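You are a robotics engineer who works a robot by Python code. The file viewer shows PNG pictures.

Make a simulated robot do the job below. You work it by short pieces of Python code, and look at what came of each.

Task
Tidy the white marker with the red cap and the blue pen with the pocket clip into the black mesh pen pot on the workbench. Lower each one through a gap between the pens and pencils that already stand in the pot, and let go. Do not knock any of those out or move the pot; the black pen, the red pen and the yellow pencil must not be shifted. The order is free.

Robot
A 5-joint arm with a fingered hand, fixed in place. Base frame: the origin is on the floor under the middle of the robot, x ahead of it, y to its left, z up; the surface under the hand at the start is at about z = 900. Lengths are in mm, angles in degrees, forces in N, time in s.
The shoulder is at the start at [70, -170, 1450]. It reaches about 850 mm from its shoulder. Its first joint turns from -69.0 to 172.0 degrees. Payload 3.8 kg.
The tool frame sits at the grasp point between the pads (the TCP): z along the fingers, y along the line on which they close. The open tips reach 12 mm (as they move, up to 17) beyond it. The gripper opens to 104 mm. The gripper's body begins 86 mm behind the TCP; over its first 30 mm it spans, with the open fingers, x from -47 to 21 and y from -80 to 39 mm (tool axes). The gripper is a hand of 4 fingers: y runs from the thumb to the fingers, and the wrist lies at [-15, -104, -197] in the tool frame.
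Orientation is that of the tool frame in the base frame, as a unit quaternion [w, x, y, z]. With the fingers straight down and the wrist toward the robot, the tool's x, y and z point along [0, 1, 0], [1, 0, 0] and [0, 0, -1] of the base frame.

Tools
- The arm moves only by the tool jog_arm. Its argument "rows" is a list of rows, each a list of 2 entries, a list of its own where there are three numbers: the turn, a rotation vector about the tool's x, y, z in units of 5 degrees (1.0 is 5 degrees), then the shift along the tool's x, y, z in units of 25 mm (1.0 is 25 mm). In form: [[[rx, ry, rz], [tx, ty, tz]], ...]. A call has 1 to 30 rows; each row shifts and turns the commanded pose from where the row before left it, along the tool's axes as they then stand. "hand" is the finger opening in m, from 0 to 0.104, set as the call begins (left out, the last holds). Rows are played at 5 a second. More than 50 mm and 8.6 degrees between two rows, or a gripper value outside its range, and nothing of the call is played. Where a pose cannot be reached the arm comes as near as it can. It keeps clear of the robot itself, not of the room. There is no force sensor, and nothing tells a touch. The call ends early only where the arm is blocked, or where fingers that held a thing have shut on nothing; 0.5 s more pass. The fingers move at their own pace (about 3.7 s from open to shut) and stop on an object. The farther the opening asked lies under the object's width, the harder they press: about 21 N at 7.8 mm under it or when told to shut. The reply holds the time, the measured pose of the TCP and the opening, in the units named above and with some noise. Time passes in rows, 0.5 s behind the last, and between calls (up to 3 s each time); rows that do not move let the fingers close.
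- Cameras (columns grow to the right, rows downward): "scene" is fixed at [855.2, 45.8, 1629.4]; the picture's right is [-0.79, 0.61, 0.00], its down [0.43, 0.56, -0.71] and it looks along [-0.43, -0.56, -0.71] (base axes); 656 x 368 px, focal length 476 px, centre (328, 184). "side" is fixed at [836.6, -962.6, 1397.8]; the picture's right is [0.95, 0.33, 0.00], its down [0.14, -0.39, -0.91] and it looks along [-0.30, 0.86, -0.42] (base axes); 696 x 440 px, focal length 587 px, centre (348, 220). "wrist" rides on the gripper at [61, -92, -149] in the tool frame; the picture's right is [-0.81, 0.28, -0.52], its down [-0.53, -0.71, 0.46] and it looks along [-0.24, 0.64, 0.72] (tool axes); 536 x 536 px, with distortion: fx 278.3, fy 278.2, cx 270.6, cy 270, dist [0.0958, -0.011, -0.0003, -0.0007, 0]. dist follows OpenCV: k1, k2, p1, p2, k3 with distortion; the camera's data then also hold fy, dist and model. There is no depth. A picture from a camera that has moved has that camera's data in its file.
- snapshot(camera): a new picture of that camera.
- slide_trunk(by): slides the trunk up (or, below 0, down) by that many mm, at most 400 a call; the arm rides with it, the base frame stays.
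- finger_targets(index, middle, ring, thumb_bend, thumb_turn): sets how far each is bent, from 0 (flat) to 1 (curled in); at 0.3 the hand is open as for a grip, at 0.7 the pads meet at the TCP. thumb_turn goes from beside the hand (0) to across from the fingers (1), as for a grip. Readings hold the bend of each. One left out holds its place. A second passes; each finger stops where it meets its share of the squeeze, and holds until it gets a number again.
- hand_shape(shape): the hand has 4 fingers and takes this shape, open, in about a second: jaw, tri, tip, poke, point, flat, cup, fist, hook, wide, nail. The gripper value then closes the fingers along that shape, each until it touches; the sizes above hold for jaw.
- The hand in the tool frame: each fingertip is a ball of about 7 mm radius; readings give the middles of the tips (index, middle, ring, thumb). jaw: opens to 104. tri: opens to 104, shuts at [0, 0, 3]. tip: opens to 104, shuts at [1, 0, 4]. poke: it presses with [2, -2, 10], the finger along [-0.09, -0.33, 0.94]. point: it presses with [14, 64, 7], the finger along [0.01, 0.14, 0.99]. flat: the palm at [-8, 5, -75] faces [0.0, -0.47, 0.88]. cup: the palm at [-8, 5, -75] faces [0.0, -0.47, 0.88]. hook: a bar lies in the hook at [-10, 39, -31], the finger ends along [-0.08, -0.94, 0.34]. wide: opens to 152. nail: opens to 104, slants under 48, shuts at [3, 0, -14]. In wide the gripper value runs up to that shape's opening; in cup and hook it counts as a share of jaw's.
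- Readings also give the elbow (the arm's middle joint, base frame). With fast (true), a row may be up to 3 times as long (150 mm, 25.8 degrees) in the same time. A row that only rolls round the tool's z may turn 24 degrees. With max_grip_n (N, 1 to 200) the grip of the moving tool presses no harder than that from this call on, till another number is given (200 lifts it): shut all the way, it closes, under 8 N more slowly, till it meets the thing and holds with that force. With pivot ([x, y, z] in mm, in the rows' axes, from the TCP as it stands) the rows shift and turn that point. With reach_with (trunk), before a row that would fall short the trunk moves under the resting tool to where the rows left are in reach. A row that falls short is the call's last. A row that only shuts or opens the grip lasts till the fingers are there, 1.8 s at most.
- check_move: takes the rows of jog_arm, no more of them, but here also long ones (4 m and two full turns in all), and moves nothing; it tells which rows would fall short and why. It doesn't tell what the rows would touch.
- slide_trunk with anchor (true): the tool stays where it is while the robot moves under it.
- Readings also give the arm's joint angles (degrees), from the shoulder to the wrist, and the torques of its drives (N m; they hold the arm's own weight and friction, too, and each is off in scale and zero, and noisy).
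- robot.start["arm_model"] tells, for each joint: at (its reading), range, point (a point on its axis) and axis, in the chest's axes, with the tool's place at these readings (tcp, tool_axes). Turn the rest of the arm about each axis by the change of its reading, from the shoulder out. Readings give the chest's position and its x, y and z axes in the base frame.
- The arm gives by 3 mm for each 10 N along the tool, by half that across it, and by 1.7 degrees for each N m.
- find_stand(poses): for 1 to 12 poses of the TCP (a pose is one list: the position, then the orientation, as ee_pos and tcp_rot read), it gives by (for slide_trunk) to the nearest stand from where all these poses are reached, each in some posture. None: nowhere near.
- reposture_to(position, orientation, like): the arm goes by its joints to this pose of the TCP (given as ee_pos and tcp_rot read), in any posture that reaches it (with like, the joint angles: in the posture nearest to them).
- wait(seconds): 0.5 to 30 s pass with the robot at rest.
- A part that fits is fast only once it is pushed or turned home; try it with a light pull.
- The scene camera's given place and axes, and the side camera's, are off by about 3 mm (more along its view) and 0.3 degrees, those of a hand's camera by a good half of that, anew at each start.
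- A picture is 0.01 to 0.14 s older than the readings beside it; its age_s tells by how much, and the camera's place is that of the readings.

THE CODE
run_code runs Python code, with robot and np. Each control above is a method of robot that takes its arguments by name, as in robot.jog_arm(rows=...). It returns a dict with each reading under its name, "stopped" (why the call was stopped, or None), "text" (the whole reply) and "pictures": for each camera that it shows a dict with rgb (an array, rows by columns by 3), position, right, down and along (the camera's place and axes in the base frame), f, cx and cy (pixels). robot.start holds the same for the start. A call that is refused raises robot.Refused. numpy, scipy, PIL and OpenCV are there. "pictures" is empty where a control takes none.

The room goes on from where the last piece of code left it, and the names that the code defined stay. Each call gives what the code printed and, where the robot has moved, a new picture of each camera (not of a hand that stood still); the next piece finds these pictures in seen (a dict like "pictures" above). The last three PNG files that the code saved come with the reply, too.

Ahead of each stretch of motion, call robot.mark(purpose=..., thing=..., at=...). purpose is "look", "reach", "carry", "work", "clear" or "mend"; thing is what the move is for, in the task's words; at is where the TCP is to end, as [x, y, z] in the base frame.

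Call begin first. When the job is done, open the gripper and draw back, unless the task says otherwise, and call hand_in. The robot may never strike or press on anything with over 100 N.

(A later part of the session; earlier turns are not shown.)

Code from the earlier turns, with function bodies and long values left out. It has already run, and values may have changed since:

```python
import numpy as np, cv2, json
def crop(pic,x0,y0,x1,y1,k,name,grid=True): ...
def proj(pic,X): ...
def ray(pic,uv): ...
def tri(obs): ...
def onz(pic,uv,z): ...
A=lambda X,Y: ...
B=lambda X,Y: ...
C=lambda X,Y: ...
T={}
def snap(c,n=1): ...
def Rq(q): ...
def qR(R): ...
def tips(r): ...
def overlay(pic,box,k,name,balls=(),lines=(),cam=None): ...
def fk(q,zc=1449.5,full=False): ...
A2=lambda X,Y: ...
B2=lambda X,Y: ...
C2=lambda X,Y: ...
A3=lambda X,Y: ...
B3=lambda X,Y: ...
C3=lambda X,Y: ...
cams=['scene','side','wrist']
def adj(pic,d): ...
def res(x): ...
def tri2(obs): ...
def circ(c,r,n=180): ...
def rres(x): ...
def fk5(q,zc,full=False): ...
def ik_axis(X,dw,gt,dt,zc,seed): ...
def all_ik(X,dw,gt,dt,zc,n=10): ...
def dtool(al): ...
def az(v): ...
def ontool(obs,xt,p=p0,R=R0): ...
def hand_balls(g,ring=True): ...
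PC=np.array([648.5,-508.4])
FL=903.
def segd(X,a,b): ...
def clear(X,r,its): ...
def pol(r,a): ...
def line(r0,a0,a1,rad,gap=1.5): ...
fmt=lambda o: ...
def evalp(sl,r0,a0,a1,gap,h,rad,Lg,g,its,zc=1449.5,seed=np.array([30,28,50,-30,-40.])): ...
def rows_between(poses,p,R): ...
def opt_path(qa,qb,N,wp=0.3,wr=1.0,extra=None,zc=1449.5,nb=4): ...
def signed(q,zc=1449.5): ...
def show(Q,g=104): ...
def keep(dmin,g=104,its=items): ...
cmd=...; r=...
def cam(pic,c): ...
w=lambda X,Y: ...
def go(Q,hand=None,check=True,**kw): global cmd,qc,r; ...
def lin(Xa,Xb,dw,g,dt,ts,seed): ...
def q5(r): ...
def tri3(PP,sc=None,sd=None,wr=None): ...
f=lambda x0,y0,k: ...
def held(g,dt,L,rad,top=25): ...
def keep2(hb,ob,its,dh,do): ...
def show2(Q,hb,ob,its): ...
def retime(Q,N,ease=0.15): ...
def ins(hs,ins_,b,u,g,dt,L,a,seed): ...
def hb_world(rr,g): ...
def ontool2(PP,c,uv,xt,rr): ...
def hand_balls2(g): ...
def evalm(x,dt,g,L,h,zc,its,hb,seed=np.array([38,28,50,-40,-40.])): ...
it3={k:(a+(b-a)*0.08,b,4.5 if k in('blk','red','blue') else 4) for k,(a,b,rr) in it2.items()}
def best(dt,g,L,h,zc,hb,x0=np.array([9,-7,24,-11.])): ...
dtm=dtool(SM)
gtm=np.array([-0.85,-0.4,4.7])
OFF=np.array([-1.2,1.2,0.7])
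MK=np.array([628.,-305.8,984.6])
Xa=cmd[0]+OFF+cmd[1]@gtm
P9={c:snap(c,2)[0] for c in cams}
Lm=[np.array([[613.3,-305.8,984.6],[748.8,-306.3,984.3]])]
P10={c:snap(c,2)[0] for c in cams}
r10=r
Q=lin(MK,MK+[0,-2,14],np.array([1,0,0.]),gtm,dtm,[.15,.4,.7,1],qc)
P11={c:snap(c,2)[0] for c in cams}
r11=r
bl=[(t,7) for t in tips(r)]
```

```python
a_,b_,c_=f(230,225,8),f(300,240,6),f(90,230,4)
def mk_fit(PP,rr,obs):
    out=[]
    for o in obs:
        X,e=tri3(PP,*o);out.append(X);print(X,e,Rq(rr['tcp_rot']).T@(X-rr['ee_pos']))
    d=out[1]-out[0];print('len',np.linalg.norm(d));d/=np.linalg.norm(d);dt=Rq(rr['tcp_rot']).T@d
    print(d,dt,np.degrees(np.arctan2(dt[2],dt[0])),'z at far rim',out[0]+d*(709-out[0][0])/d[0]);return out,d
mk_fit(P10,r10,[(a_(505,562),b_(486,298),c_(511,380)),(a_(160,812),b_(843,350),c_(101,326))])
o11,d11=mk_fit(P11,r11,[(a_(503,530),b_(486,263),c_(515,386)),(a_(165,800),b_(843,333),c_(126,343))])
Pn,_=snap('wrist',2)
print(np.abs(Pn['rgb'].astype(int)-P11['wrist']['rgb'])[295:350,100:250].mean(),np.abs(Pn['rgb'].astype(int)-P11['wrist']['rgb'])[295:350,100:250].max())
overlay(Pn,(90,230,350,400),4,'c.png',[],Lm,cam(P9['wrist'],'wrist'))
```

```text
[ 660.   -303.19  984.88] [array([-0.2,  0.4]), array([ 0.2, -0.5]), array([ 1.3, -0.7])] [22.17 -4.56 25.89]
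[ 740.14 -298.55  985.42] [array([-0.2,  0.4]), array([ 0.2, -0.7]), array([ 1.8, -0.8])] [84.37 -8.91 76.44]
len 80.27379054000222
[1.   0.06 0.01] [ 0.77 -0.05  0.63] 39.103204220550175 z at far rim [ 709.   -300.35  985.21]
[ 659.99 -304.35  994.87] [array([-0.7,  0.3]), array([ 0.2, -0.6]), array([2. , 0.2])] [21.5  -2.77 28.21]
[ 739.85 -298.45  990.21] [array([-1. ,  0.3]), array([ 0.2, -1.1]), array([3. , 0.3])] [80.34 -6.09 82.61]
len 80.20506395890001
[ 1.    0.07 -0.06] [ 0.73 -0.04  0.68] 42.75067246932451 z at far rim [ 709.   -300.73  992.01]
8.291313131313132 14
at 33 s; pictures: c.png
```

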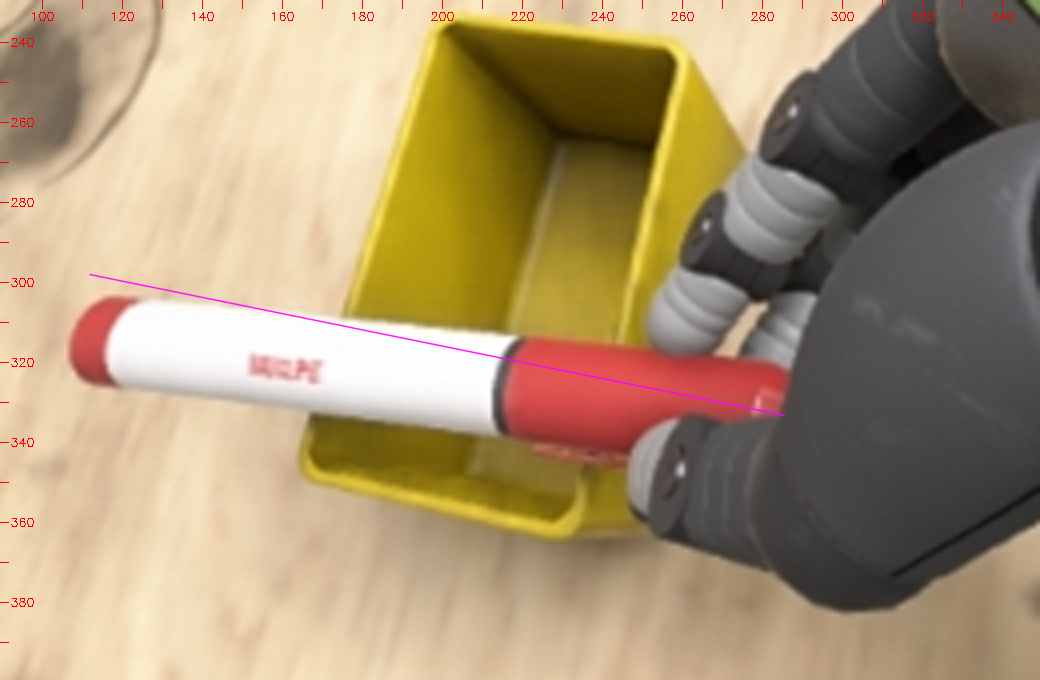

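```python
def hand_from(ys):
    parts=[hand_balls2(2*(abs(y)-7.3))[k*21:(k+1)*21] for k,y in enumerate(ys)]
    return np.concatenate(parts+[hand_balls2(20)[84:]])
hb_hold=hand_from([10.4,12,5.1,-15.2]);hb_open=hand_from([19,19,19,-19.5]);hb_both=np.concatenate([hb_hold[:84],hb_open])
dtm=np.array([0.734,-0.041,0.678]);dtm/=np.linalg.norm(dtm);gtm=np.array([21.5,-2.8,28.2])-32*dtm;LM=120.;print(gtm)
for h in [4,8,15,22]:
    x=best(dtm,gtm,LM,h,1449.5-(1068-903-h),hb_both,np.array([7,-5,22,-15.]))
```

```text
[-1.99 -1.49  6.51]
4 1288.5 [  5.2   4.3  19.6 -18.7] a1 -44 [ 56.  29.  51. -69. -30.] yaz -1 lean 17 yel 5.8 blk 18.5 grn 23.6 red 6.6 blue 28.3 rim 15.5 | yel 3.1 blk 6.3 grn 17.1 red 11.4 blue 3.3 rim 1.4
8 1292.5 [  5.1   4.3  19.6 -18.6] a1 -44 [ 56.  29.  50. -69. -30.] yaz -1 lean 17 yel 5.8 blk 20.7 grn 24.1 red 7.1 blue 30.5 rim 19.3 | yel 3.2 blk 6.3 grn 17.0 red 11.3 blue 3.2 rim 1.4
15 1299.5 [  5.1   4.2  19.6 -18.7] a1 -44 [ 56.  29.  51. -69. -30.] yaz -1 lean 16 yel 5.8 blk 24.7 grn 25.0 red 7.7 blue 34.4 rim 26.1 | yel 3.2 blk 6.4 grn 17.0 red 11.3 blue 3.2 rim 1.4
22 1306.5 [  5.1   4.3  19.7 -18.6] a1 -43 [ 56.  29.  50. -69. -30.] yaz -1 lean 16 yel 5.8 blk 28.8 grn 26.0 red 8.6 blue 38.3 rim 33.0 | yel 3.2 blk 6.4 grn 17.0 red 11.4 blue 3.2 rim 1.4
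at 33 s; pictures: none, as the robot has not moved
```

```python
def detail(x,h=6,zc=1291):
    o,o2,q,e,R,u=evalm(np.array(x,float),dtm,gtm,LM,h,zc,it3,hb_both);p,R=fk5(q,zc)
    s_=''
    for nm,hb in [('hold',hb_hold),('open',hb_open)]:
        W=p+hb[:,:3]@R.T
        for it in ['yel','red']:
            a,b,rr=it3[it];dd=np.min([segd(W+[0,0,z],a,b) for z in range(0,66,5)],0)-hb[:,3]-rr
            s_+=' %s-%s '%(nm,it)+','.join('%.0f'%dd[i:j].min() for i,j in [(0,21),(21,42),(42,63),(63,84),(84,200)])
    print(x,'a1 %.0f yaz %.0f lean %.0f'%(az(x[2:]),az(R[:,1]),np.degrees(np.arccos(u[2]))),'yeltop',(R.T@(T['yel_top']-p)).round(0),s_,'|',fmt(o2))
for b in [(5,4),(6,0),(7,-4),(10,-7)]:
    for a1 in [-44,-36,-28,-20]:
        detail([*b,*(pol(27.2,a1)-PC).round(1).tolist()])
```

```text
[5, 4, 19.6, -18.9] a1 -44 yaz -1 lean 17 yeltop [  2.   9. -58.]  hold-yel 6,19,25,25,9 hold-red 33,33,28,10,80 open-yel 9,20,26,26,9 open-red 41,40,42,7,80 | yel 3.4 blk 6.6 grn 16.8 red 11.1 blue 3.2 rim 1.2
[5, 4, 22.0, -16.0] a1 -36 yaz 1 lean 16 yeltop [ -2.   7. -56.]  hold-yel 4,19,22,22,12 hold-red 37,37,32,14,85 open-yel 9,21,24,24,12 open-red 45,43,45,11,85 | yel 2.9 blk 6.4 grn 17.2 red 11.8 blue 3.3 rim 1.2
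[5, 4, 24.0, -12.8] a1 -28 yaz 3 lean 15 yeltop [ -7.   5. -53.]  hold-yel 2,21,20,18,16 hold-red 41,41,36,18,89 open-yel 8,22,23,21,16 open-red 48,47,49,15,89 | yel 2.4 blk 6.2 grn 17.5 red 12.4 blue 3.4 rim 1.2
[5, 4, 25.6, -9.3] a1 -20 yaz 6 lean 15 yeltop [-12.   3. -49.]  hold-yel 0,18,19,15,20 hold-red 45,44,39,23,94 open-yel 6,22,23,18,20 open-red 52,51,52,19,94 | yel 1.8 blk 5.9 grn 17.8 red 12.9 blue 3.4 rim 1.2
[6, 0, 19.6, -18.9] a1 -44 yaz 0 lean 14 yeltop [ -0.  11. -57.]  hold-yel 4,16,21,26,10 hold-red 34,33,28,10,81 open-yel 7,17,23,28,10 open-red 41,40,42,7,81 | yel 4.7 blk 10.3 grn 16.9 red 8.8 blue 5.3 rim 1.2
[6, 0, 22.0, -16.0] a1 -36 yaz 2 lean 14 yeltop [ -5.   8. -54.]  hold-yel 2,17,19,22,13 hold-red 38,37,32,15,86 open-yel 7,19,22,25,13 open-red 45,44,46,11,86 | yel 4.1 blk 10.1 grn 17.2 red 9.4 blue 5.4 rim 1.3
[6, 0, 24.0, -12.8] a1 -28 yaz 5 lean 14 yeltop [-10.   6. -51.]  hold-yel 1,19,18,18,17 hold-red 42,41,36,19,90 open-yel 6,21,21,22,17 open-red 49,48,49,15,90 | yel 3.6 blk 9.9 grn 17.5 red 9.8 blue 5.4 rim 1.3
[6, 0, 25.6, -9.3] a1 -20 yaz 7 lean 13 yeltop [-15.   4. -47.]  hold-yel -1,16,17,15,21 hold-red 45,45,40,23,95 open-yel 5,20,21,18,21 open-red 52,51,53,19,95 | yel 3.0 blk 9.6 grn 17.7 red 10.3 blue 5.4 rim 1.3
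[7, -4, 19.6, -18.9] a1 -44 yaz 2 lean 12 yeltop [ -3.  13. -55.]  hold-yel 1,14,18,26,10 hold-red 34,33,28,11,83 open-yel 6,15,20,29,10 open-red 41,40,42,7,83 | yel 6.5 blk 14.0 grn 17.4 red 6.6 blue 7.9 rim 1.4
[7, -4, 22.0, -16.0] a1 -36 yaz 4 lean 12 yeltop [ -8.  10. -52.]  hold-yel 0,15,16,22,14 hold-red 38,38,32,15,87 open-yel 5,17,19,25,14 open-red 45,44,46,11,87 | yel 6.0 blk 13.8 grn 17.7 red 7.1 blue 8.0 rim 1.4
[7, -4, 24.0, -12.8] a1 -28 yaz 6 lean 12 yeltop [-13.   7. -49.]  hold-yel -1,17,15,19,18 hold-red 42,42,37,19,91 open-yel 4,20,19,22,18 open-red 49,48,50,16,91 | yel 5.4 blk 13.6 grn 17.9 red 7.5 blue 7.9 rim 1.4
[7, -4, 25.6, -9.3] a1 -20 yaz 9 lean 12 yeltop [-18.   5. -46.]  hold-yel -3,14,15,15,22 hold-red 46,46,41,23,96 open-yel 3,18,20,19,22 open-red 53,52,53,20,96 | yel 4.8 blk 13.3 grn 18.0 red 8.0 blue 7.9 rim 1.4
[10, -7, 19.6, -18.9] a1 -44 yaz 2 lean 9 yeltop [ -5.  16. -53.]  hold-yel -1,10,15,27,11 hold-red 34,33,27,10,83 open-yel 3,12,17,30,11 open-red 41,39,41,7,83 | yel 7.2 blk 17.3 grn 20.1 red 6.7 blue 11.7 rim 1.4
[10, -7, 22.0, -16.0] a1 -36 yaz 5 lean 9 yeltop [-10.  13. -50.]  hold-yel -2,13,13,23,15 hold-red 38,37,32,15,87 open-yel 3,15,16,26,15 open-red 45,44,45,11,87 | yel 6.6 blk 17.1 grn 20.3 red 7.1 blue 11.7 rim 1.5
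[10, -7, 24.0, -12.8] a1 -28 yaz 7 lean 9 yeltop [-15.  10. -47.]  hold-yel -3,15,12,19,19 hold-red 42,41,36,19,92 open-yel 3,18,16,23,19 open-red 49,48,49,16,92 | yel 6.1 blk 16.8 grn 20.5 red 7.6 blue 11.7 rim 1.5
[10, -7, 25.6, -9.3] a1 -20 yaz 9 lean 10 yeltop [-20.   7. -44.]  hold-yel -5,12,13,16,23 hold-red 46,45,40,23,96 open-yel 2,16,18,19,23 open-red 53,52,53,20,96 | yel 5.5 blk 16.6 grn 20.6 red 7.9 blue 11.7 rim 1.4
at 33 s; pictures: none, as the robot has not moved
```

```python
for h in [8,18]:
  print(h)
  for b in [(5,3),(4.5,0),(4,-3)]:
    for a1 in [-62,-56,-50,-45]:
        detail([*b,*(pol(27.2,a1)-PC).round(1).tolist()],h,1285+h)
hbw=[(np.array(r11['ee_pos'])+Rq(r11['tcp_rot'])@b[:3],b[3]) for b in hb_hold[[0,3,6,10,13,20]]]
overlay(P11['scene'],(275,195,345,300),9,'a.png',hbw,[],cam(P11['scene'],'scene'))
overlay(P11['wrist'],(230,190,380,350),6,'c.png',hbw,[],cam(P11['wrist'],'wrist'))
overlay(P11['side'],(285,235,375,305),10,'b.png',hbw,[],cam(P11['side'],'side'))
```

```text
8
[5, 3, 12.8, -24.0] a1 -62 yaz -6 lean 17 yeltop [ 13.  16. -61.]  hold-yel -1,19,31,33,4 hold-red 24,24,20,1,73 open-yel 1,20,32,33,4 open-red 32,31,33,-2,73 | yel 5.1 blk 7.8 grn 15.6 red 6.2 blue 3.1 rim 1.2
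[5, 3, 15.2, -22.5] a1 -56 yaz -5 lean 17 yeltop [ 10.  14. -60.]  hold-yel 2,18,29,30,6 hold-red 27,27,22,4,76 open-yel 3,20,30,31,6 open-red 35,34,36,1,76 | yel 4.7 blk 7.7 grn 16.0 red 8.1 blue 3.2 rim 1.2
[5, 3, 17.5, -20.8] a1 -50 yaz -3 lean 16 yeltop [  6.  12. -58.]  hold-yel 4,18,27,28,8 hold-red 30,30,25,7,79 open-yel 6,19,28,29,8 open-red 38,37,39,4,79 | yel 4.3 blk 7.6 grn 16.3 red 9.6 blue 3.3 rim 1.2
[5, 3, 19.2, -19.2] a1 -45 yaz -1 lean 16 yeltop [  3.  10. -57.]  hold-yel 5,18,25,26,10 hold-red 33,33,28,10,82 open-yel 8,20,27,27,10 open-red 40,39,41,6,82 | yel 3.9 blk 7.5 grn 16.5 red 10.4 blue 3.4 rim 1.3
[4.5, 0, 12.8, -24.0] a1 -62 yaz -5 lean 16 yeltop [ 11.  17. -60.]  hold-yel -2,17,28,34,5 hold-red 24,24,20,1,74 open-yel -0,18,29,34,5 open-red 32,31,33,-1,74 | yel 6.9 blk 10.5 grn 14.7 red 5.6 blue 3.8 rim 1.2
[4.5, 0, 15.2, -22.5] a1 -56 yaz -3 lean 15 yeltop [  7.  15. -59.]  hold-yel 1,16,26,31,6 hold-red 27,27,23,4,77 open-yel 3,17,27,32,6 open-red 35,34,36,1,77 | yel 6.5 blk 10.4 grn 15.0 red 6.9 blue 3.9 rim 1.3
[4.5, 0, 17.5, -20.8] a1 -50 yaz -1 lean 15 yeltop [  4.  13. -57.]  hold-yel 3,16,24,29,9 hold-red 31,31,26,7,80 open-yel 6,18,26,29,9 open-red 38,37,39,4,80 | yel 6.1 blk 10.3 grn 15.3 red 7.7 blue 4.0 rim 1.2
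[4.5, 0, 19.2, -19.2] a1 -45 yaz 0 lean 15 yeltop [  1.  11. -56.]  hold-yel 4,17,23,26,11 hold-red 33,33,29,10,83 open-yel 8,18,24,28,11 open-red 41,40,42,7,83 | yel 5.7 blk 10.2 grn 15.5 red 8.1 blue 4.1 rim 1.3
[4, -3, 12.8, -24.0] a1 -62 yaz -3 lean 14 yeltop [  8.  18. -59.]  hold-yel -3,14,26,35,5 hold-red 24,24,20,1,75 open-yel -1,15,27,35,5 open-red 32,31,33,-1,75 | yel 8.9 blk 13.2 grn 14.0 red 4.3 blue 5.0 rim 1.3
[4, -3, 15.2, -22.5] a1 -56 yaz -2 lean 14 yeltop [  5.  16. -58.]  hold-yel -0,14,24,32,7 hold-red 28,28,23,5,78 open-yel 2,15,25,33,7 open-red 35,34,37,1,78 | yel 8.5 blk 13.1 grn 14.3 red 5.0 blue 5.1 rim 1.3
[4, -3, 17.5, -20.8] a1 -50 yaz 0 lean 14 yeltop [  2.  13. -56.]  hold-yel 2,15,22,29,10 hold-red 31,31,27,8,81 open-yel 5,16,23,30,10 open-red 39,38,40,4,81 | yel 8.1 blk 13.0 grn 14.6 red 5.4 blue 5.1 rim 1.3
[4, -3, 19.2, -19.2] a1 -45 yaz 2 lean 14 yeltop [ -1.  12. -55.]  hold-yel 2,15,20,26,11 hold-red 34,34,29,10,84 open-yel 7,17,22,29,11 open-red 41,40,42,7,84 | yel 7.7 blk 12.8 grn 14.8 red 5.7 blue 5.2 rim 1.3
18
[5, 3, 12.8, -24.0] a1 -62 yaz -6 lean 17 yeltop [ 18.  17. -52.]  hold-yel 1,23,36,36,14 hold-red 24,24,22,2,80 open-yel 3,25,37,37,14 open-red 32,31,34,-0,80 | yel 5.1 blk 7.8 grn 15.6 red 6.2 blue 3.1 rim 1.2
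[5, 3, 15.2, -22.5] a1 -56 yaz -5 lean 17 yeltop [ 15.  15. -51.]  hold-yel 2,22,34,33,14 hold-red 28,27,25,5,83 open-yel 4,24,35,35,14 open-red 35,34,37,2,83 | yel 4.7 blk 7.7 grn 16.0 red 8.1 blue 3.2 rim 1.2
[5, 3, 17.5, -20.8] a1 -50 yaz -3 lean 16 yeltop [ 12.  13. -50.]  hold-yel 4,22,31,30,16 hold-red 31,30,28,8,86 open-yel 6,23,33,32,16 open-red 39,37,40,5,86 | yel 4.3 blk 7.6 grn 16.3 red 9.6 blue 3.3 rim 1.2
[5, 3, 19.2, -19.2] a1 -45 yaz -1 lean 16 yeltop [  9.  11. -48.]  hold-yel 5,21,29,27,17 hold-red 34,33,30,11,88 open-yel 8,23,32,30,17 open-red 41,40,42,7,88 | yel 3.9 blk 7.5 grn 16.5 red 10.4 blue 3.4 rim 1.3
[4.5, 0, 12.8, -24.0] a1 -62 yaz -5 lean 16 yeltop [ 16.  18. -52.]  hold-yel -1,21,34,36,14 hold-red 25,24,23,2,81 open-yel 1,22,35,38,14 open-red 32,31,35,-0,81 | yel 6.9 blk 10.5 grn 14.7 red 5.6 blue 3.8 rim 1.2
[4.5, 0, 15.2, -22.5] a1 -56 yaz -3 lean 15 yeltop [ 13.  16. -50.]  hold-yel 1,20,31,33,15 hold-red 28,27,26,5,84 open-yel 3,22,33,35,15 open-red 36,34,38,2,84 | yel 6.5 blk 10.4 grn 15.0 red 6.9 blue 3.9 rim 1.3
[4.5, 0, 17.5, -20.8] a1 -50 yaz -1 lean 15 yeltop [ 10.  14. -49.]  hold-yel 3,20,29,30,16 hold-red 31,31,29,8,87 open-yel 6,21,31,32,16 open-red 39,37,41,5,87 | yel 6.1 blk 10.3 grn 15.3 red 7.7 blue 4.0 rim 1.2
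[4.5, 0, 19.2, -19.2] a1 -45 yaz 0 lean 15 yeltop [  7.  12. -48.]  hold-yel 4,20,27,27,18 hold-red 34,33,31,11,89 open-yel 8,21,30,30,18 open-red 41,40,43,8,89 | yel 5.7 blk 10.2 grn 15.5 red 8.1 blue 4.1 rim 1.3
[4, -3, 12.8, -24.0] a1 -62 yaz -3 lean 14 yeltop [ 14.  19. -51.]  hold-yel -2,19,31,36,14 hold-red 25,24,24,2,82 open-yel -0,20,33,39,14 open-red 33,31,35,-0,82 | yel 8.9 blk 13.2 grn 14.0 red 4.3 blue 5.0 rim 1.3
[4, -3, 15.2, -22.5] a1 -56 yaz -2 lean 14 yeltop [ 11.  17. -49.]  hold-yel -0,18,29,33,15 hold-red 28,28,27,5,85 open-yel 2,20,31,36,15 open-red 36,35,38,3,85 | yel 8.5 blk 13.1 grn 14.3 red 5.0 blue 5.1 rim 1.3
[4, -3, 17.5, -20.8] a1 -50 yaz 0 lean 14 yeltop [  8.  14. -48.]  hold-yel 2,18,27,30,16 hold-red 32,31,30,9,88 open-yel 5,20,29,32,16 open-red 39,38,41,6,88 | yel 8.1 blk 13.0 grn 14.6 red 5.4 blue 5.1 rim 1.3
[4, -3, 19.2, -19.2] a1 -45 yaz 2 lean 14 yeltop [  5.  13. -47.]  hold-yel 2,18,25,27,18 hold-red 34,34,32,11,90 open-yel 7,20,28,30,18 open-red 42,41,44,8,90 | yel 7.7 blk 12.8 grn 14.8 red 5.7 blue 5.2 rim 1.3
at 33 s; pictures: a.png, c.png, b.png
```

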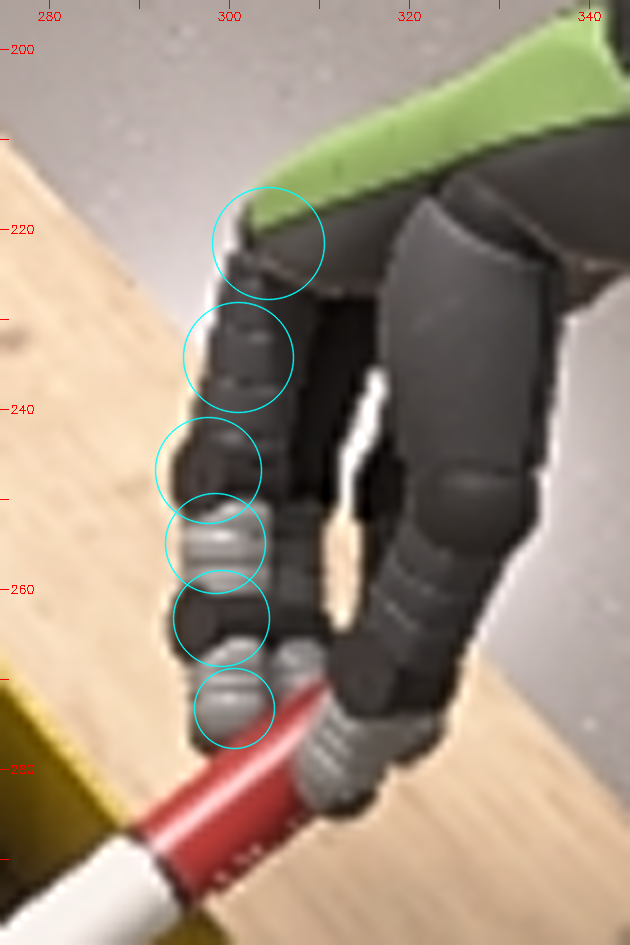

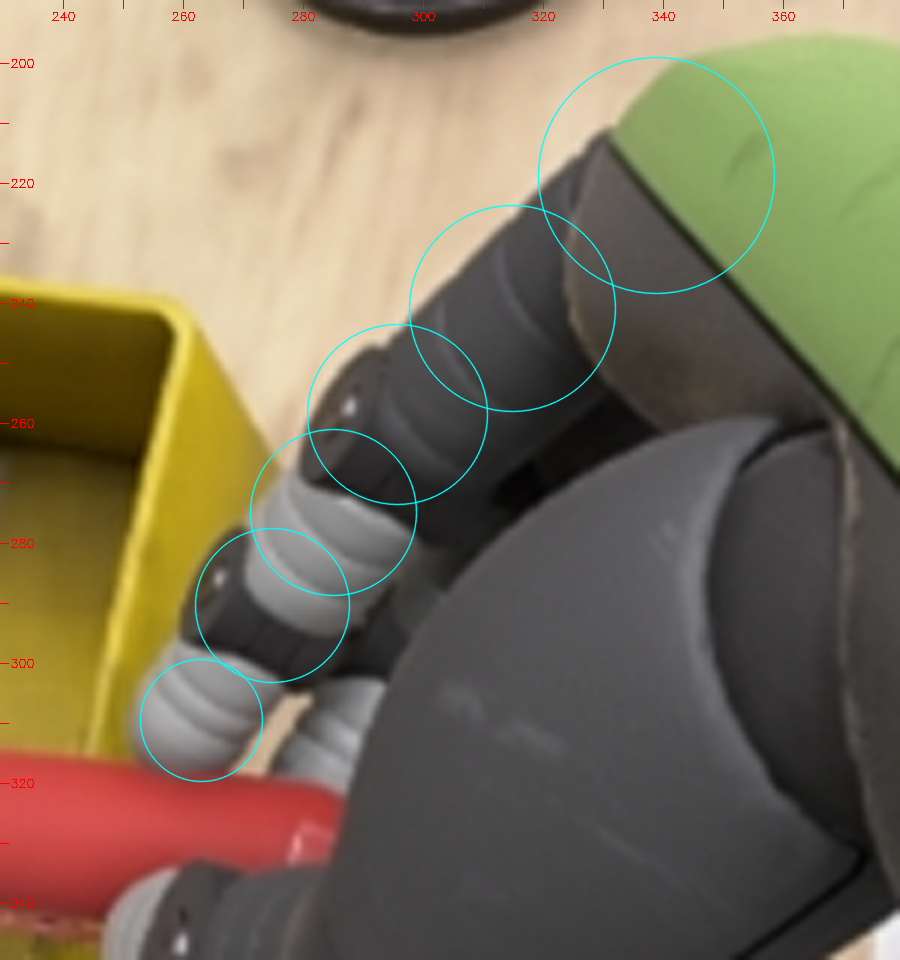

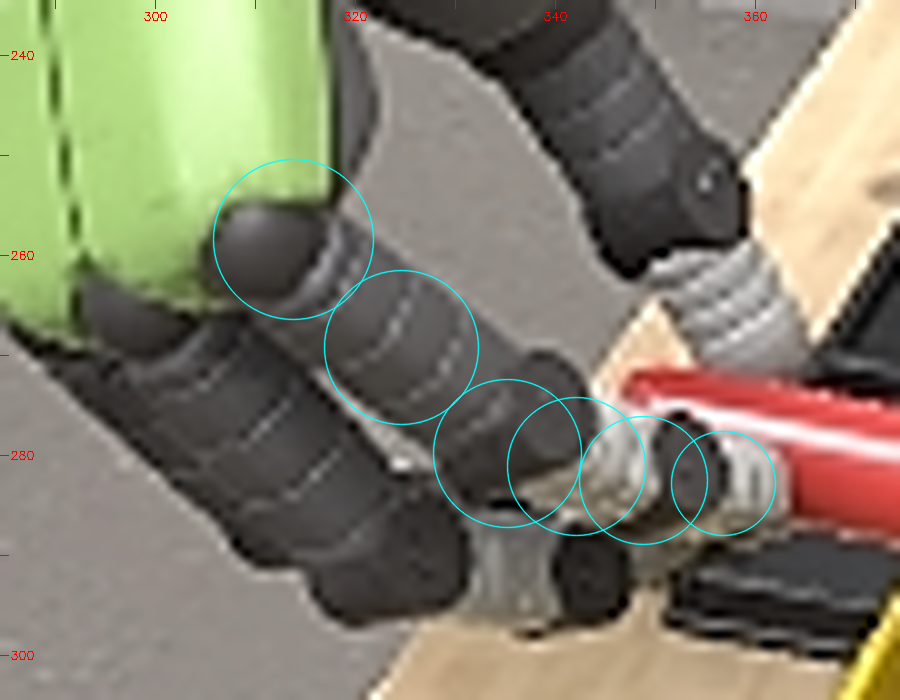

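```python
a_,b_,c_=f(275,195,9),f(285,235,10),f(230,190,6)
Rm=Rq(r11['tcp_rot']);pm=np.array(r11['ee_pos'])
for n,o in {'iPIPhub':(a_(195,465),b_(555,395),c_(335,412)),'iDIPhub':(a_(188,625),b_(700,450),c_(207,588)),'itip':(a_(230,712),b_(738,482),c_(195,722)),
 'iPIPc':(a_(228,470),b_(522,425),c_(395,445)),'iProx':(a_(245,355),b_(410,335),c_(505,340)),'iMid':(a_(226,545),b_(605,450),c_(325,550))}.items():
    X,e=tri3(P11,*o);print(n,Rm.T@(X-pm),e)
def chain(c,r):
    c=np.array(c,float);return np.array([[*(c[j]*(1-t)+c[j+1]*t),r[j]*(1-t)+r[j+1]*t] for j in range(3) for t in np.linspace(0,1,7)])
hb_hold[:21]=chain([(12,27,-77),(9.5,28,-33),(7.8,18.5,-8.5),(6.6,10.4,4.5)],[9.5,9,8.3,7])
hb_open[:21]=chain([(12,27,-77),(9.5,34,-33.5),(7.5,26.5,-9),(6,19,4)],[9.5,9,8.3,7])
hb_both=np.concatenate([hb_hold[:84],hb_open])
for h in [8,20,26,32]:
  print(h)
  for b in [(5,2),(5,-1)]:
    for a1 in [-56,-50,-44,-38]:
        detail([*b,*(pol(27.2,a1)-PC).round(1).tolist()],h,1285+h)
```

```text
iPIPhub [ 17.39  24.88 -35.15] [array([-0.1,  0.3]), array([-0.4, -0.2]), array([-0.1, -0.3])]
iDIPhub [15.25 16.32 -9.67] [array([ 0.2, -0.2]), array([-0.4,  0.2]), array([-1.1,  0.3])]
itip [6.25 9.9  3.53] [array([0. , 0.1]), array([-0.5,  0. ]), array([-0.8, -0. ])]
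iPIPc [  9.67  26.56 -34.24] [array([-0.4,  0.5]), array([-0.9, -0.4]), array([-0.3, -0.1])]
iProx [ 11.35  26.96 -54.7 ] [array([0.2, 0.8]), array([-0.2, -0.3]), array([ 0.5, -1.9])]
iMid [  8.73  21.18 -21.33] [array([-0.2,  1.1]), array([-1.4, -0.6]), array([-1.1, -1.3])]
8
[5, 2, 15.2, -22.5] a1 -56 yaz -4 lean 16 yeltop [  9.  14. -59.]  hold-yel -0,18,28,30,6 hold-red 27,27,23,4,76 open-yel 2,19,29,31,6 open-red 35,34,36,1,76 | yel 5.2 blk 8.6 grn 15.8 red 7.9 blue 3.5 rim 1.3
[5, 2, 17.5, -20.8] a1 -50 yaz -2 lean 16 yeltop [  6.  12. -58.]  hold-yel 2,18,26,28,8 hold-red 30,30,26,7,79 open-yel 5,19,27,29,8 open-red 38,37,39,4,79 | yel 4.7 blk 8.5 grn 16.1 red 9.1 blue 3.6 rim 1.2
[5, 2, 19.6, -18.9] a1 -44 yaz -0 lean 16 yeltop [  2.  10. -56.]  hold-yel 3,18,24,26,11 hold-red 33,33,29,10,82 open-yel 7,19,26,27,11 open-red 41,40,42,7,82 | yel 4.3 blk 8.4 grn 16.4 red 9.8 blue 3.7 rim 1.2
[5, 2, 21.4, -16.7] a1 -38 yaz 1 lean 15 yeltop [ -1.   8. -54.]  hold-yel 3,18,22,23,13 hold-red 36,36,32,14,86 open-yel 8,20,24,26,13 open-red 44,43,45,10,86 | yel 3.9 blk 8.2 grn 16.6 red 10.2 blue 3.8 rim 1.3
[5, -1, 15.2, -22.5] a1 -56 yaz -3 lean 15 yeltop [  7.  16. -58.]  hold-yel -2,15,25,32,6 hold-red 27,27,23,4,77 open-yel 1,16,27,32,6 open-red 35,34,36,1,77 | yel 6.7 blk 11.4 grn 15.3 red 6.7 blue 4.8 rim 1.3
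[5, -1, 17.5, -20.8] a1 -50 yaz -1 lean 14 yeltop [  3.  13. -57.]  hold-yel 0,16,23,29,9 hold-red 30,30,26,7,80 open-yel 4,17,25,30,9 open-red 39,37,39,4,80 | yel 6.3 blk 11.2 grn 15.6 red 7.3 blue 4.9 rim 1.3
[5, -1, 19.6, -18.9] a1 -44 yaz 1 lean 14 yeltop [  0.  11. -55.]  hold-yel 2,16,22,26,12 hold-red 34,34,29,11,83 open-yel 7,18,24,28,12 open-red 42,40,42,7,83 | yel 5.9 blk 11.1 grn 15.9 red 7.7 blue 4.9 rim 1.2
[5, -1, 21.4, -16.7] a1 -38 yaz 3 lean 14 yeltop [ -4.   9. -53.]  hold-yel 1,17,20,23,14 hold-red 37,37,32,14,87 open-yel 7,19,22,26,14 open-red 45,43,45,10,87 | yel 5.5 blk 10.9 grn 16.1 red 8.1 blue 5.0 rim 1.3
20
[5, 2, 15.2, -22.5] a1 -56 yaz -4 lean 16 yeltop [ 15.  15. -49.]  hold-yel 0,23,34,33,16 hold-red 28,27,26,5,85 open-yel 4,24,36,35,16 open-red 36,34,38,2,85 | yel 5.2 blk 8.6 grn 15.8 red 7.9 blue 3.5 rim 1.3
[5, 2, 17.5, -20.8] a1 -50 yaz -2 lean 16 yeltop [ 12.  13. -48.]  hold-yel 1,22,32,30,17 hold-red 31,31,29,8,88 open-yel 5,23,34,32,17 open-red 39,37,41,5,88 | yel 4.7 blk 8.5 grn 16.1 red 9.1 blue 3.6 rim 1.2
[5, 2, 19.6, -18.9] a1 -44 yaz -0 lean 16 yeltop [  9.  11. -46.]  hold-yel 3,21,30,27,19 hold-red 34,34,32,12,91 open-yel 7,23,32,30,19 open-red 42,40,44,8,91 | yel 4.3 blk 8.4 grn 16.4 red 9.8 blue 3.7 rim 1.2
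[5, 2, 21.4, -16.7] a1 -38 yaz 1 lean 15 yeltop [  5.  10. -44.]  hold-yel 2,21,27,24,21 hold-red 37,37,35,15,94 open-yel 8,23,30,27,21 open-red 45,43,46,11,94 | yel 3.9 blk 8.2 grn 16.6 red 10.2 blue 3.8 rim 1.3
[5, -1, 15.2, -22.5] a1 -56 yaz -3 lean 15 yeltop [ 14.  17. -48.]  hold-yel -2,21,32,33,16 hold-red 28,28,27,5,85 open-yel 2,22,33,36,16 open-red 36,34,38,3,85 | yel 6.7 blk 11.4 grn 15.3 red 6.7 blue 4.8 rim 1.3
[5, -1, 17.5, -20.8] a1 -50 yaz -1 lean 14 yeltop [ 10.  14. -47.]  hold-yel 0,20,29,30,18 hold-red 31,31,30,9,88 open-yel 4,22,32,33,18 open-red 39,38,41,5,88 | yel 6.3 blk 11.2 grn 15.6 red 7.3 blue 4.9 rim 1.3
[5, -1, 19.6, -18.9] a1 -44 yaz 1 lean 14 yeltop [  7.  12. -45.]  hold-yel 2,20,28,27,20 hold-red 34,34,33,12,91 open-yel 7,22,30,30,20 open-red 42,41,44,9,91 | yel 5.9 blk 11.1 grn 15.9 red 7.7 blue 4.9 rim 1.2
[5, -1, 21.4, -16.7] a1 -38 yaz 3 lean 14 yeltop [  4.  11. -43.]  hold-yel 1,19,26,25,22 hold-red 38,37,35,15,94 open-yel 7,22,29,27,22 open-red 45,44,47,12,94 | yel 5.5 blk 10.9 grn 16.1 red 8.1 blue 5.0 rim 1.3
26
[5, 2, 15.2, -22.5] a1 -56 yaz -4 lean 16 yeltop [ 19.  16. -44.]  hold-yel 2,25,37,34,22 hold-red 28,28,29,6,89 open-yel 5,27,39,36,22 open-red 36,34,40,3,89 | yel 5.2 blk 8.6 grn 15.8 red 7.9 blue 3.5 rim 1.3
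[5, 2, 17.5, -20.8] a1 -50 yaz -2 lean 16 yeltop [ 16.  14. -43.]  hold-yel 2,24,35,31,23 hold-red 31,31,32,9,92 open-yel 6,26,37,33,23 open-red 39,38,42,6,92 | yel 4.7 blk 8.5 grn 16.1 red 9.1 blue 3.6 rim 1.2
[5, 2, 19.6, -18.9] a1 -44 yaz -0 lean 16 yeltop [ 12.  12. -41.]  hold-yel 3,23,32,28,24 hold-red 35,34,34,12,94 open-yel 8,26,35,30,24 open-red 42,41,45,9,94 | yel 4.3 blk 8.4 grn 16.4 red 9.8 blue 3.7 rim 1.2
[5, 2, 21.4, -16.7] a1 -38 yaz 1 lean 15 yeltop [  9.  11. -40.]  hold-yel 3,23,30,25,26 hold-red 38,37,37,16,97 open-yel 8,25,34,28,26 open-red 45,44,48,12,97 | yel 3.9 blk 8.2 grn 16.6 red 10.2 blue 3.8 rim 1.3
[5, -1, 15.2, -22.5] a1 -56 yaz -3 lean 15 yeltop [ 17.  17. -43.]  hold-yel 0,23,35,34,22 hold-red 28,28,30,6,90 open-yel 4,25,37,37,22 open-red 36,35,40,4,90 | yel 6.7 blk 11.4 grn 15.3 red 6.7 blue 4.8 rim 1.3
[5, -1, 17.5, -20.8] a1 -50 yaz -1 lean 14 yeltop [ 14.  15. -42.]  hold-yel 0,22,33,31,23 hold-red 32,32,33,9,92 open-yel 5,24,35,34,23 open-red 40,38,43,6,92 | yel 6.3 blk 11.2 grn 15.6 red 7.3 blue 4.9 rim 1.3
[5, -1, 19.6, -18.9] a1 -44 yaz 1 lean 14 yeltop [ 11.  13. -40.]  hold-yel 2,22,31,28,24 hold-red 35,35,35,13,95 open-yel 7,24,34,31,24 open-red 43,41,46,9,95 | yel 5.9 blk 11.1 grn 15.9 red 7.7 blue 4.9 rim 1.2
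[5, -1, 21.4, -16.7] a1 -38 yaz 3 lean 14 yeltop [  7.  11. -39.]  hold-yel 1,21,28,25,26 hold-red 38,38,38,16,98 open-yel 7,24,32,28,26 open-red 46,44,49,13,98 | yel 5.5 blk 10.9 grn 16.1 red 8.1 blue 5.0 rim 1.3
32
[5, 2, 15.2, -22.5] a1 -56 yaz -4 lean 16 yeltop [ 22.  16. -39.]  hold-yel 4,28,40,35,27 hold-red 28,30,33,8,93 open-yel 7,30,42,37,27 open-red 36,36,42,6,93 | yel 5.2 blk 8.6 grn 15.8 red 7.9 blue 3.5 rim 1.3
[5, 2, 17.5, -20.8] a1 -50 yaz -2 lean 16 yeltop [ 19.  14. -38.]  hold-yel 3,27,37,32,28 hold-red 32,33,35,11,96 open-yel 8,29,40,34,28 open-red 40,39,45,9,96 | yel 4.7 blk 8.5 grn 16.1 red 9.1 blue 3.6 rim 1.2
[5, 2, 19.6, -18.9] a1 -44 yaz -0 lean 16 yeltop [ 16.  13. -36.]  hold-yel 4,26,35,29,29 hold-red 35,36,38,14,98 open-yel 8,28,38,31,29 open-red 43,42,48,11,98 | yel 4.3 blk 8.4 grn 16.4 red 9.8 blue 3.7 rim 1.2
[5, 2, 21.4, -16.7] a1 -38 yaz 1 lean 15 yeltop [ 12.  11. -35.]  hold-yel 3,24,32,26,30 hold-red 38,39,40,17,101 open-yel 8,27,36,29,30 open-red 46,45,50,14,101 | yel 3.9 blk 8.2 grn 16.6 red 10.2 blue 3.8 rim 1.3
[5, -1, 15.2, -22.5] a1 -56 yaz -3 lean 15 yeltop [ 20.  17. -38.]  hold-yel 2,26,38,35,27 hold-red 29,30,34,9,94 open-yel 6,28,40,37,27 open-red 37,36,43,7,94 | yel 6.7 blk 11.4 grn 15.3 red 6.7 blue 4.8 rim 1.3
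[5, -1, 17.5, -20.8] a1 -50 yaz -1 lean 14 yeltop [ 17.  16. -37.]  hold-yel 2,25,35,32,28 hold-red 32,33,36,12,96 open-yel 6,27,38,34,28 open-red 40,39,46,9,96 | yel 6.3 blk 11.2 grn 15.6 red 7.3 blue 4.9 rim 1.3
[5, -1, 19.6, -18.9] a1 -44 yaz 1 lean 14 yeltop [ 14.  14. -36.]  hold-yel 2,24,33,29,29 hold-red 35,37,39,15,99 open-yel 7,27,36,32,29 open-red 43,42,48,12,99 | yel 5.9 blk 11.1 grn 15.9 red 7.7 blue 4.9 rim 1.2
[5, -1, 21.4, -16.7] a1 -38 yaz 3 lean 14 yeltop [ 11.  12. -34.]  hold-yel 1,22,30,26,31 hold-red 38,40,41,18,102 open-yel 7,25,34,29,31 open-red 46,45,51,15,102 | yel 5.5 blk 10.9 grn 16.1 red 8.1 blue 5.0 rim 1.3
at 33 s; pictures: none, as the robot has not moved
```

```python
def detail2(x,h=6,zc=1350,pr=True):
    x=np.array(x,float);b=np.array([*(PC+x[:2]),FL]);t=np.array([*(PC+x[2:4]),994.5]);u=(t-b)/np.linalg.norm(t-b)
    q=np.array([55,28,45,-60,-32.]);PS=[]
    for dh in range(0,70,6):
        q,e=ik_axis(b+u*(LM+h+dh),-u,gtm,dtm,zc,q);PS.append(fk5(q,zc))
        if dh==0: qq=q;ee=e
    p,R=PS[0];s_=''
    for nm,hb in [('hold',hb_hold),('open',hb_open)]:
        for it in ['yel','red']:
            a,bb,rr=it3[it];dd=np.min([segd(p_+hb[:,:3]@R_.T,a,bb) for p_,R_ in PS],0)-hb[:,3]-rr
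            s_+=' %s-%s '%(nm,it)+','.join('%.0f'%dd[i:j].min() for i,j in ([(0,21),(21,63),(63,84),(84,200)] if it=='yel' else [(63,84)]))
    o2=clear(b+np.linspace(8,128,40)[:,None]*u,8.5,it3)
    print(x,'a1 %.0f yaz %.0f lean %.0f el %.0f e %.1f'%(az(x[2:]),az(R[:,1]),np.degrees(np.arccos(u[2])),qq[2],ee),'ytop',(R.T@(T['yel_top']-p)).round(0),s_,'|',fmt(o2))
for h in [6,12,18]:
  print(h)
  for b in [(5,1),(5,-2),(7,-5)]:
    for a1 in [-46,-41,-36,-31]:
        detail2([*b,*(pol(27.2,a1)-PC).round(1).tolist()],h)
```

```text
6
[  5.    1.   18.9 -19.6] a1 -46 yaz 0 lean 15 el 46 e 0.0 ytop [  2.  11. -59.]  hold-yel 4,17,26,8 hold-red 9 open-yel 7,18,27,8 open-red 5 | yel 5.0 blk 9.3 grn 16.1 red 9.0 blue 4.1 rim 1.2
[  5.    1.   20.5 -17.8] a1 -41 yaz 2 lean 15 el 46 e 0.0 ytop [ -1.   9. -57.]  hold-yel 6,18,24,11 hold-red 12 open-yel 10,19,26,11 open-red 8 | yel 4.6 blk 9.2 grn 16.3 red 9.3 blue 4.1 rim 1.3
[  5.   1.  22. -16.] a1 -36 yaz 3 lean 15 el 46 e 0.0 ytop [ -4.   7. -55.]  hold-yel 6,19,22,13 hold-red 15 open-yel 12,20,24,13 open-red 11 | yel 4.3 blk 9.1 grn 16.5 red 9.6 blue 4.2 rim 1.2
[  5.    1.   23.3 -14. ] a1 -31 yaz 5 lean 14 el 47 e 0.0 ytop [ -7.   6. -53.]  hold-yel 5,20,19,15 hold-red 17 open-yel 12,21,22,15 open-red 14 | yel 3.9 blk 8.9 grn 16.7 red 10.0 blue 4.2 rim 1.2
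[  5.   -2.   18.9 -19.6] a1 -46 yaz 1 lean 14 el 49 e 0.0 ytop [  0.  12. -57.]  hold-yel 3,15,27,9 hold-red 9 open-yel 7,17,28,9 open-red 6 | yel 6.6 blk 12.0 grn 15.7 red 6.8 blue 5.4 rim 1.2
[  5.   -2.   20.5 -17.8] a1 -41 yaz 3 lean 14 el 49 e 0.0 ytop [ -3.  10. -56.]  hold-yel 5,16,24,11 hold-red 12 open-yel 10,18,27,11 open-red 9 | yel 6.2 blk 11.9 grn 15.9 red 7.2 blue 5.4 rim 1.3
[  5.  -2.  22. -16.] a1 -36 yaz 4 lean 14 el 49 e 0.0 ytop [ -6.   8. -54.]  hold-yel 5,18,22,13 hold-red 15 open-yel 11,19,24,13 open-red 11 | yel 5.9 blk 11.8 grn 16.1 red 7.4 blue 5.5 rim 1.3
[  5.   -2.   23.3 -14. ] a1 -31 yaz 6 lean 13 el 49 e 0.0 ytop [ -9.   6. -52.]  hold-yel 4,18,19,16 hold-red 18 open-yel 11,21,22,16 open-red 14 | yel 5.5 blk 11.6 grn 16.2 red 7.7 blue 5.5 rim 1.3
[  7.   -5.   18.9 -19.6] a1 -46 yaz 2 lean 12 el 52 e 0.0 ytop [ -2.  14. -56.]  hold-yel 1,13,28,9 hold-red 9 open-yel 5,14,30,9 open-red 6 | yel 7.3 blk 15.0 grn 17.3 red 5.9 blue 8.4 rim 1.4
[  7.   -5.   20.5 -17.8] a1 -41 yaz 4 lean 11 el 52 e 0.0 ytop [ -5.  12. -54.]  hold-yel 2,14,25,12 hold-red 12 open-yel 8,15,28,12 open-red 9 | yel 7.0 blk 14.9 grn 17.5 red 6.2 blue 8.5 rim 1.5
[  7.  -5.  22. -16.] a1 -36 yaz 5 lean 11 el 52 e 0.0 ytop [ -8.  10. -52.]  hold-yel 3,15,22,14 hold-red 15 open-yel 9,17,25,14 open-red 11 | yel 6.6 blk 14.7 grn 17.6 red 6.4 blue 8.5 rim 1.5
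[  7.   -5.   23.3 -14. ] a1 -31 yaz 7 lean 12 el 52 e 0.0 ytop [-11.   8. -50.]  hold-yel 3,16,20,17 hold-red 18 open-yel 9,19,23,17 open-red 14 | yel 6.3 blk 14.6 grn 17.7 red 6.7 blue 8.5 rim 1.5
12
[  5.    1.   18.9 -19.6] a1 -46 yaz -0 lean 15 el 46 e 0.0 ytop [  7.  10. -55.]  hold-yel 4,20,27,12 hold-red 9 open-yel 7,22,28,12 open-red 6 | yel 5.0 blk 9.3 grn 16.1 red 9.0 blue 4.1 rim 1.2
[  5.    1.   20.5 -17.8] a1 -41 yaz 2 lean 15 el 46 e 0.0 ytop [  4.   9. -53.]  hold-yel 6,20,24,14 hold-red 12 open-yel 10,22,27,14 open-red 9 | yel 4.6 blk 9.2 grn 16.3 red 9.3 blue 4.1 rim 1.3
[  5.   1.  22. -16.] a1 -36 yaz 3 lean 15 el 46 e 0.0 ytop [  1.   7. -51.]  hold-yel 7,21,22,17 hold-red 15 open-yel 12,23,24,17 open-red 12 | yel 4.3 blk 9.1 grn 16.5 red 9.6 blue 4.2 rim 1.2
[  5.    1.   23.3 -14. ] a1 -31 yaz 4 lean 14 el 47 e 0.0 ytop [ -2.   5. -49.]  hold-yel 6,21,19,19 hold-red 18 open-yel 13,23,22,19 open-red 14 | yel 3.9 blk 8.9 grn 16.7 red 10.0 blue 4.2 rim 1.2
[  5.   -2.   18.9 -19.6] a1 -46 yaz 1 lean 14 el 49 e 0.0 ytop [  5.  11. -53.]  hold-yel 3,18,27,12 hold-red 10 open-yel 7,20,29,12 open-red 6 | yel 6.6 blk 12.0 grn 15.7 red 6.8 blue 5.4 rim 1.2
[  5.   -2.   20.5 -17.8] a1 -41 yaz 3 lean 14 el 49 e 0.0 ytop [  1.   9. -52.]  hold-yel 5,18,24,15 hold-red 13 open-yel 10,20,27,15 open-red 9 | yel 6.2 blk 11.9 grn 15.9 red 7.2 blue 5.4 rim 1.3
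[  5.  -2.  22. -16.] a1 -36 yaz 4 lean 14 el 49 e 0.0 ytop [ -2.   8. -50.]  hold-yel 5,19,22,17 hold-red 16 open-yel 12,21,24,17 open-red 12 | yel 5.9 blk 11.8 grn 16.1 red 7.4 blue 5.5 rim 1.3
[  5.   -2.   23.3 -14. ] a1 -31 yaz 6 lean 13 el 49 e 0.0 ytop [ -5.   6. -48.]  hold-yel 5,21,19,19 hold-red 19 open-yel 12,23,22,19 open-red 15 | yel 5.5 blk 11.6 grn 16.2 red 7.7 blue 5.5 rim 1.3
[  7.   -5.   18.9 -19.6] a1 -46 yaz 2 lean 12 el 53 e 0.0 ytop [  2.  14. -52.]  hold-yel 1,15,28,13 hold-red 10 open-yel 5,17,31,13 open-red 6 | yel 7.3 blk 15.0 grn 17.3 red 5.9 blue 8.4 rim 1.4
[  7.   -5.   20.5 -17.8] a1 -41 yaz 4 lean 11 el 52 e 0.0 ytop [ -1.  12. -50.]  hold-yel 3,16,25,16 hold-red 13 open-yel 8,18,28,16 open-red 9 | yel 7.0 blk 14.9 grn 17.5 red 6.2 blue 8.5 rim 1.5
[  7.  -5.  22. -16.] a1 -36 yaz 5 lean 11 el 52 e 0.0 ytop [ -4.  10. -48.]  hold-yel 3,17,23,18 hold-red 16 open-yel 10,19,25,18 open-red 12 | yel 6.6 blk 14.7 grn 17.6 red 6.4 blue 8.5 rim 1.5
[  7.   -5.   23.3 -14. ] a1 -31 yaz 7 lean 12 el 53 e 0.0 ytop [ -7.   8. -46.]  hold-yel 3,19,20,20 hold-red 19 open-yel 10,21,23,20 open-red 15 | yel 6.3 blk 14.6 grn 17.7 red 6.7 blue 8.5 rim 1.5
18
[  5.    1.   18.9 -19.6] a1 -46 yaz -0 lean 15 el 46 e 0.0 ytop [ 11.  10. -51.]  hold-yel 5,23,27,16 hold-red 10 open-yel 8,25,29,16 open-red 6 | yel 5.0 blk 9.3 grn 16.1 red 9.0 blue 4.1 rim 1.2
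[  5.    1.   20.5 -17.8] a1 -41 yaz 1 lean 15 el 46 e 0.0 ytop [  8.   8. -49.]  hold-yel 6,23,25,18 hold-red 13 open-yel 10,25,27,18 open-red 9 | yel 4.6 blk 9.2 grn 16.3 red 9.3 blue 4.1 rim 1.3
[  5.   1.  22. -16.] a1 -36 yaz 3 lean 15 el 46 e 0.0 ytop [  5.   7. -47.]  hold-yel 8,23,22,20 hold-red 16 open-yel 12,25,24,20 open-red 12 | yel 4.3 blk 9.1 grn 16.5 red 9.6 blue 4.2 rim 1.2
[  5.    1.   23.3 -14. ] a1 -31 yaz 4 lean 14 el 47 e 0.0 ytop [  2.   5. -45.]  hold-yel 7,24,19,23 hold-red 19 open-yel 14,26,22,23 open-red 15 | yel 3.9 blk 8.9 grn 16.7 red 10.0 blue 4.2 rim 1.2
[  5.   -2.   18.9 -19.6] a1 -46 yaz 1 lean 14 el 49 e 0.0 ytop [  9.  11. -49.]  hold-yel 4,21,27,16 hold-red 10 open-yel 7,23,30,16 open-red 7 | yel 6.6 blk 12.0 grn 15.7 red 6.8 blue 5.4 rim 1.2
[  5.   -2.   20.5 -17.8] a1 -41 yaz 3 lean 14 el 49 e 0.0 ytop [  6.   9. -48.]  hold-yel 6,21,25,19 hold-red 14 open-yel 10,23,27,19 open-red 10 | yel 6.2 blk 11.9 grn 15.9 red 7.2 blue 5.4 rim 1.3
[  5.  -2.  22. -16.] a1 -36 yaz 4 lean 14 el 49 e 0.0 ytop [  3.   7. -46.]  hold-yel 6,22,22,21 hold-red 17 open-yel 12,24,25,21 open-red 13 | yel 5.9 blk 11.8 grn 16.1 red 7.4 blue 5.5 rim 1.3
[  5.   -2.   23.3 -14. ] a1 -31 yaz 6 lean 13 el 49 e 0.0 ytop [ -0.   6. -44.]  hold-yel 6,22,19,24 hold-red 20 open-yel 12,25,22,24 open-red 16 | yel 5.5 blk 11.6 grn 16.2 red 7.7 blue 5.5 rim 1.3
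[  7.   -5.   18.9 -19.6] a1 -46 yaz 2 lean 12 el 53 e 0.0 ytop [  7.  13. -48.]  hold-yel 1,19,28,17 hold-red 10 open-yel 5,20,31,17 open-red 7 | yel 7.3 blk 15.0 grn 17.3 red 5.9 blue 8.4 rim 1.4
[  7.   -5.   20.5 -17.8] a1 -41 yaz 4 lean 11 el 52 e 0.0 ytop [  4.  11. -46.]  hold-yel 4,19,26,20 hold-red 14 open-yel 8,21,28,20 open-red 10 | yel 7.0 blk 14.9 grn 17.5 red 6.2 blue 8.5 rim 1.5
[  7.  -5.  22. -16.] a1 -36 yaz 5 lean 11 el 52 e 0.0 ytop [  1.   9. -44.]  hold-yel 4,19,23,22 hold-red 17 open-yel 10,22,26,22 open-red 13 | yel 6.6 blk 14.7 grn 17.6 red 6.4 blue 8.5 rim 1.5
[  7.   -5.   23.3 -14. ] a1 -31 yaz 7 lean 12 el 53 e 0.0 ytop [ -2.   8. -42.]  hold-yel 4,20,20,24 hold-red 20 open-yel 10,23,23,24 open-red 16 | yel 6.3 blk 14.6 grn 17.7 red 6.7 blue 8.5 rim 1.5
at 33 s; pictures: none, as the robot has not moved
```

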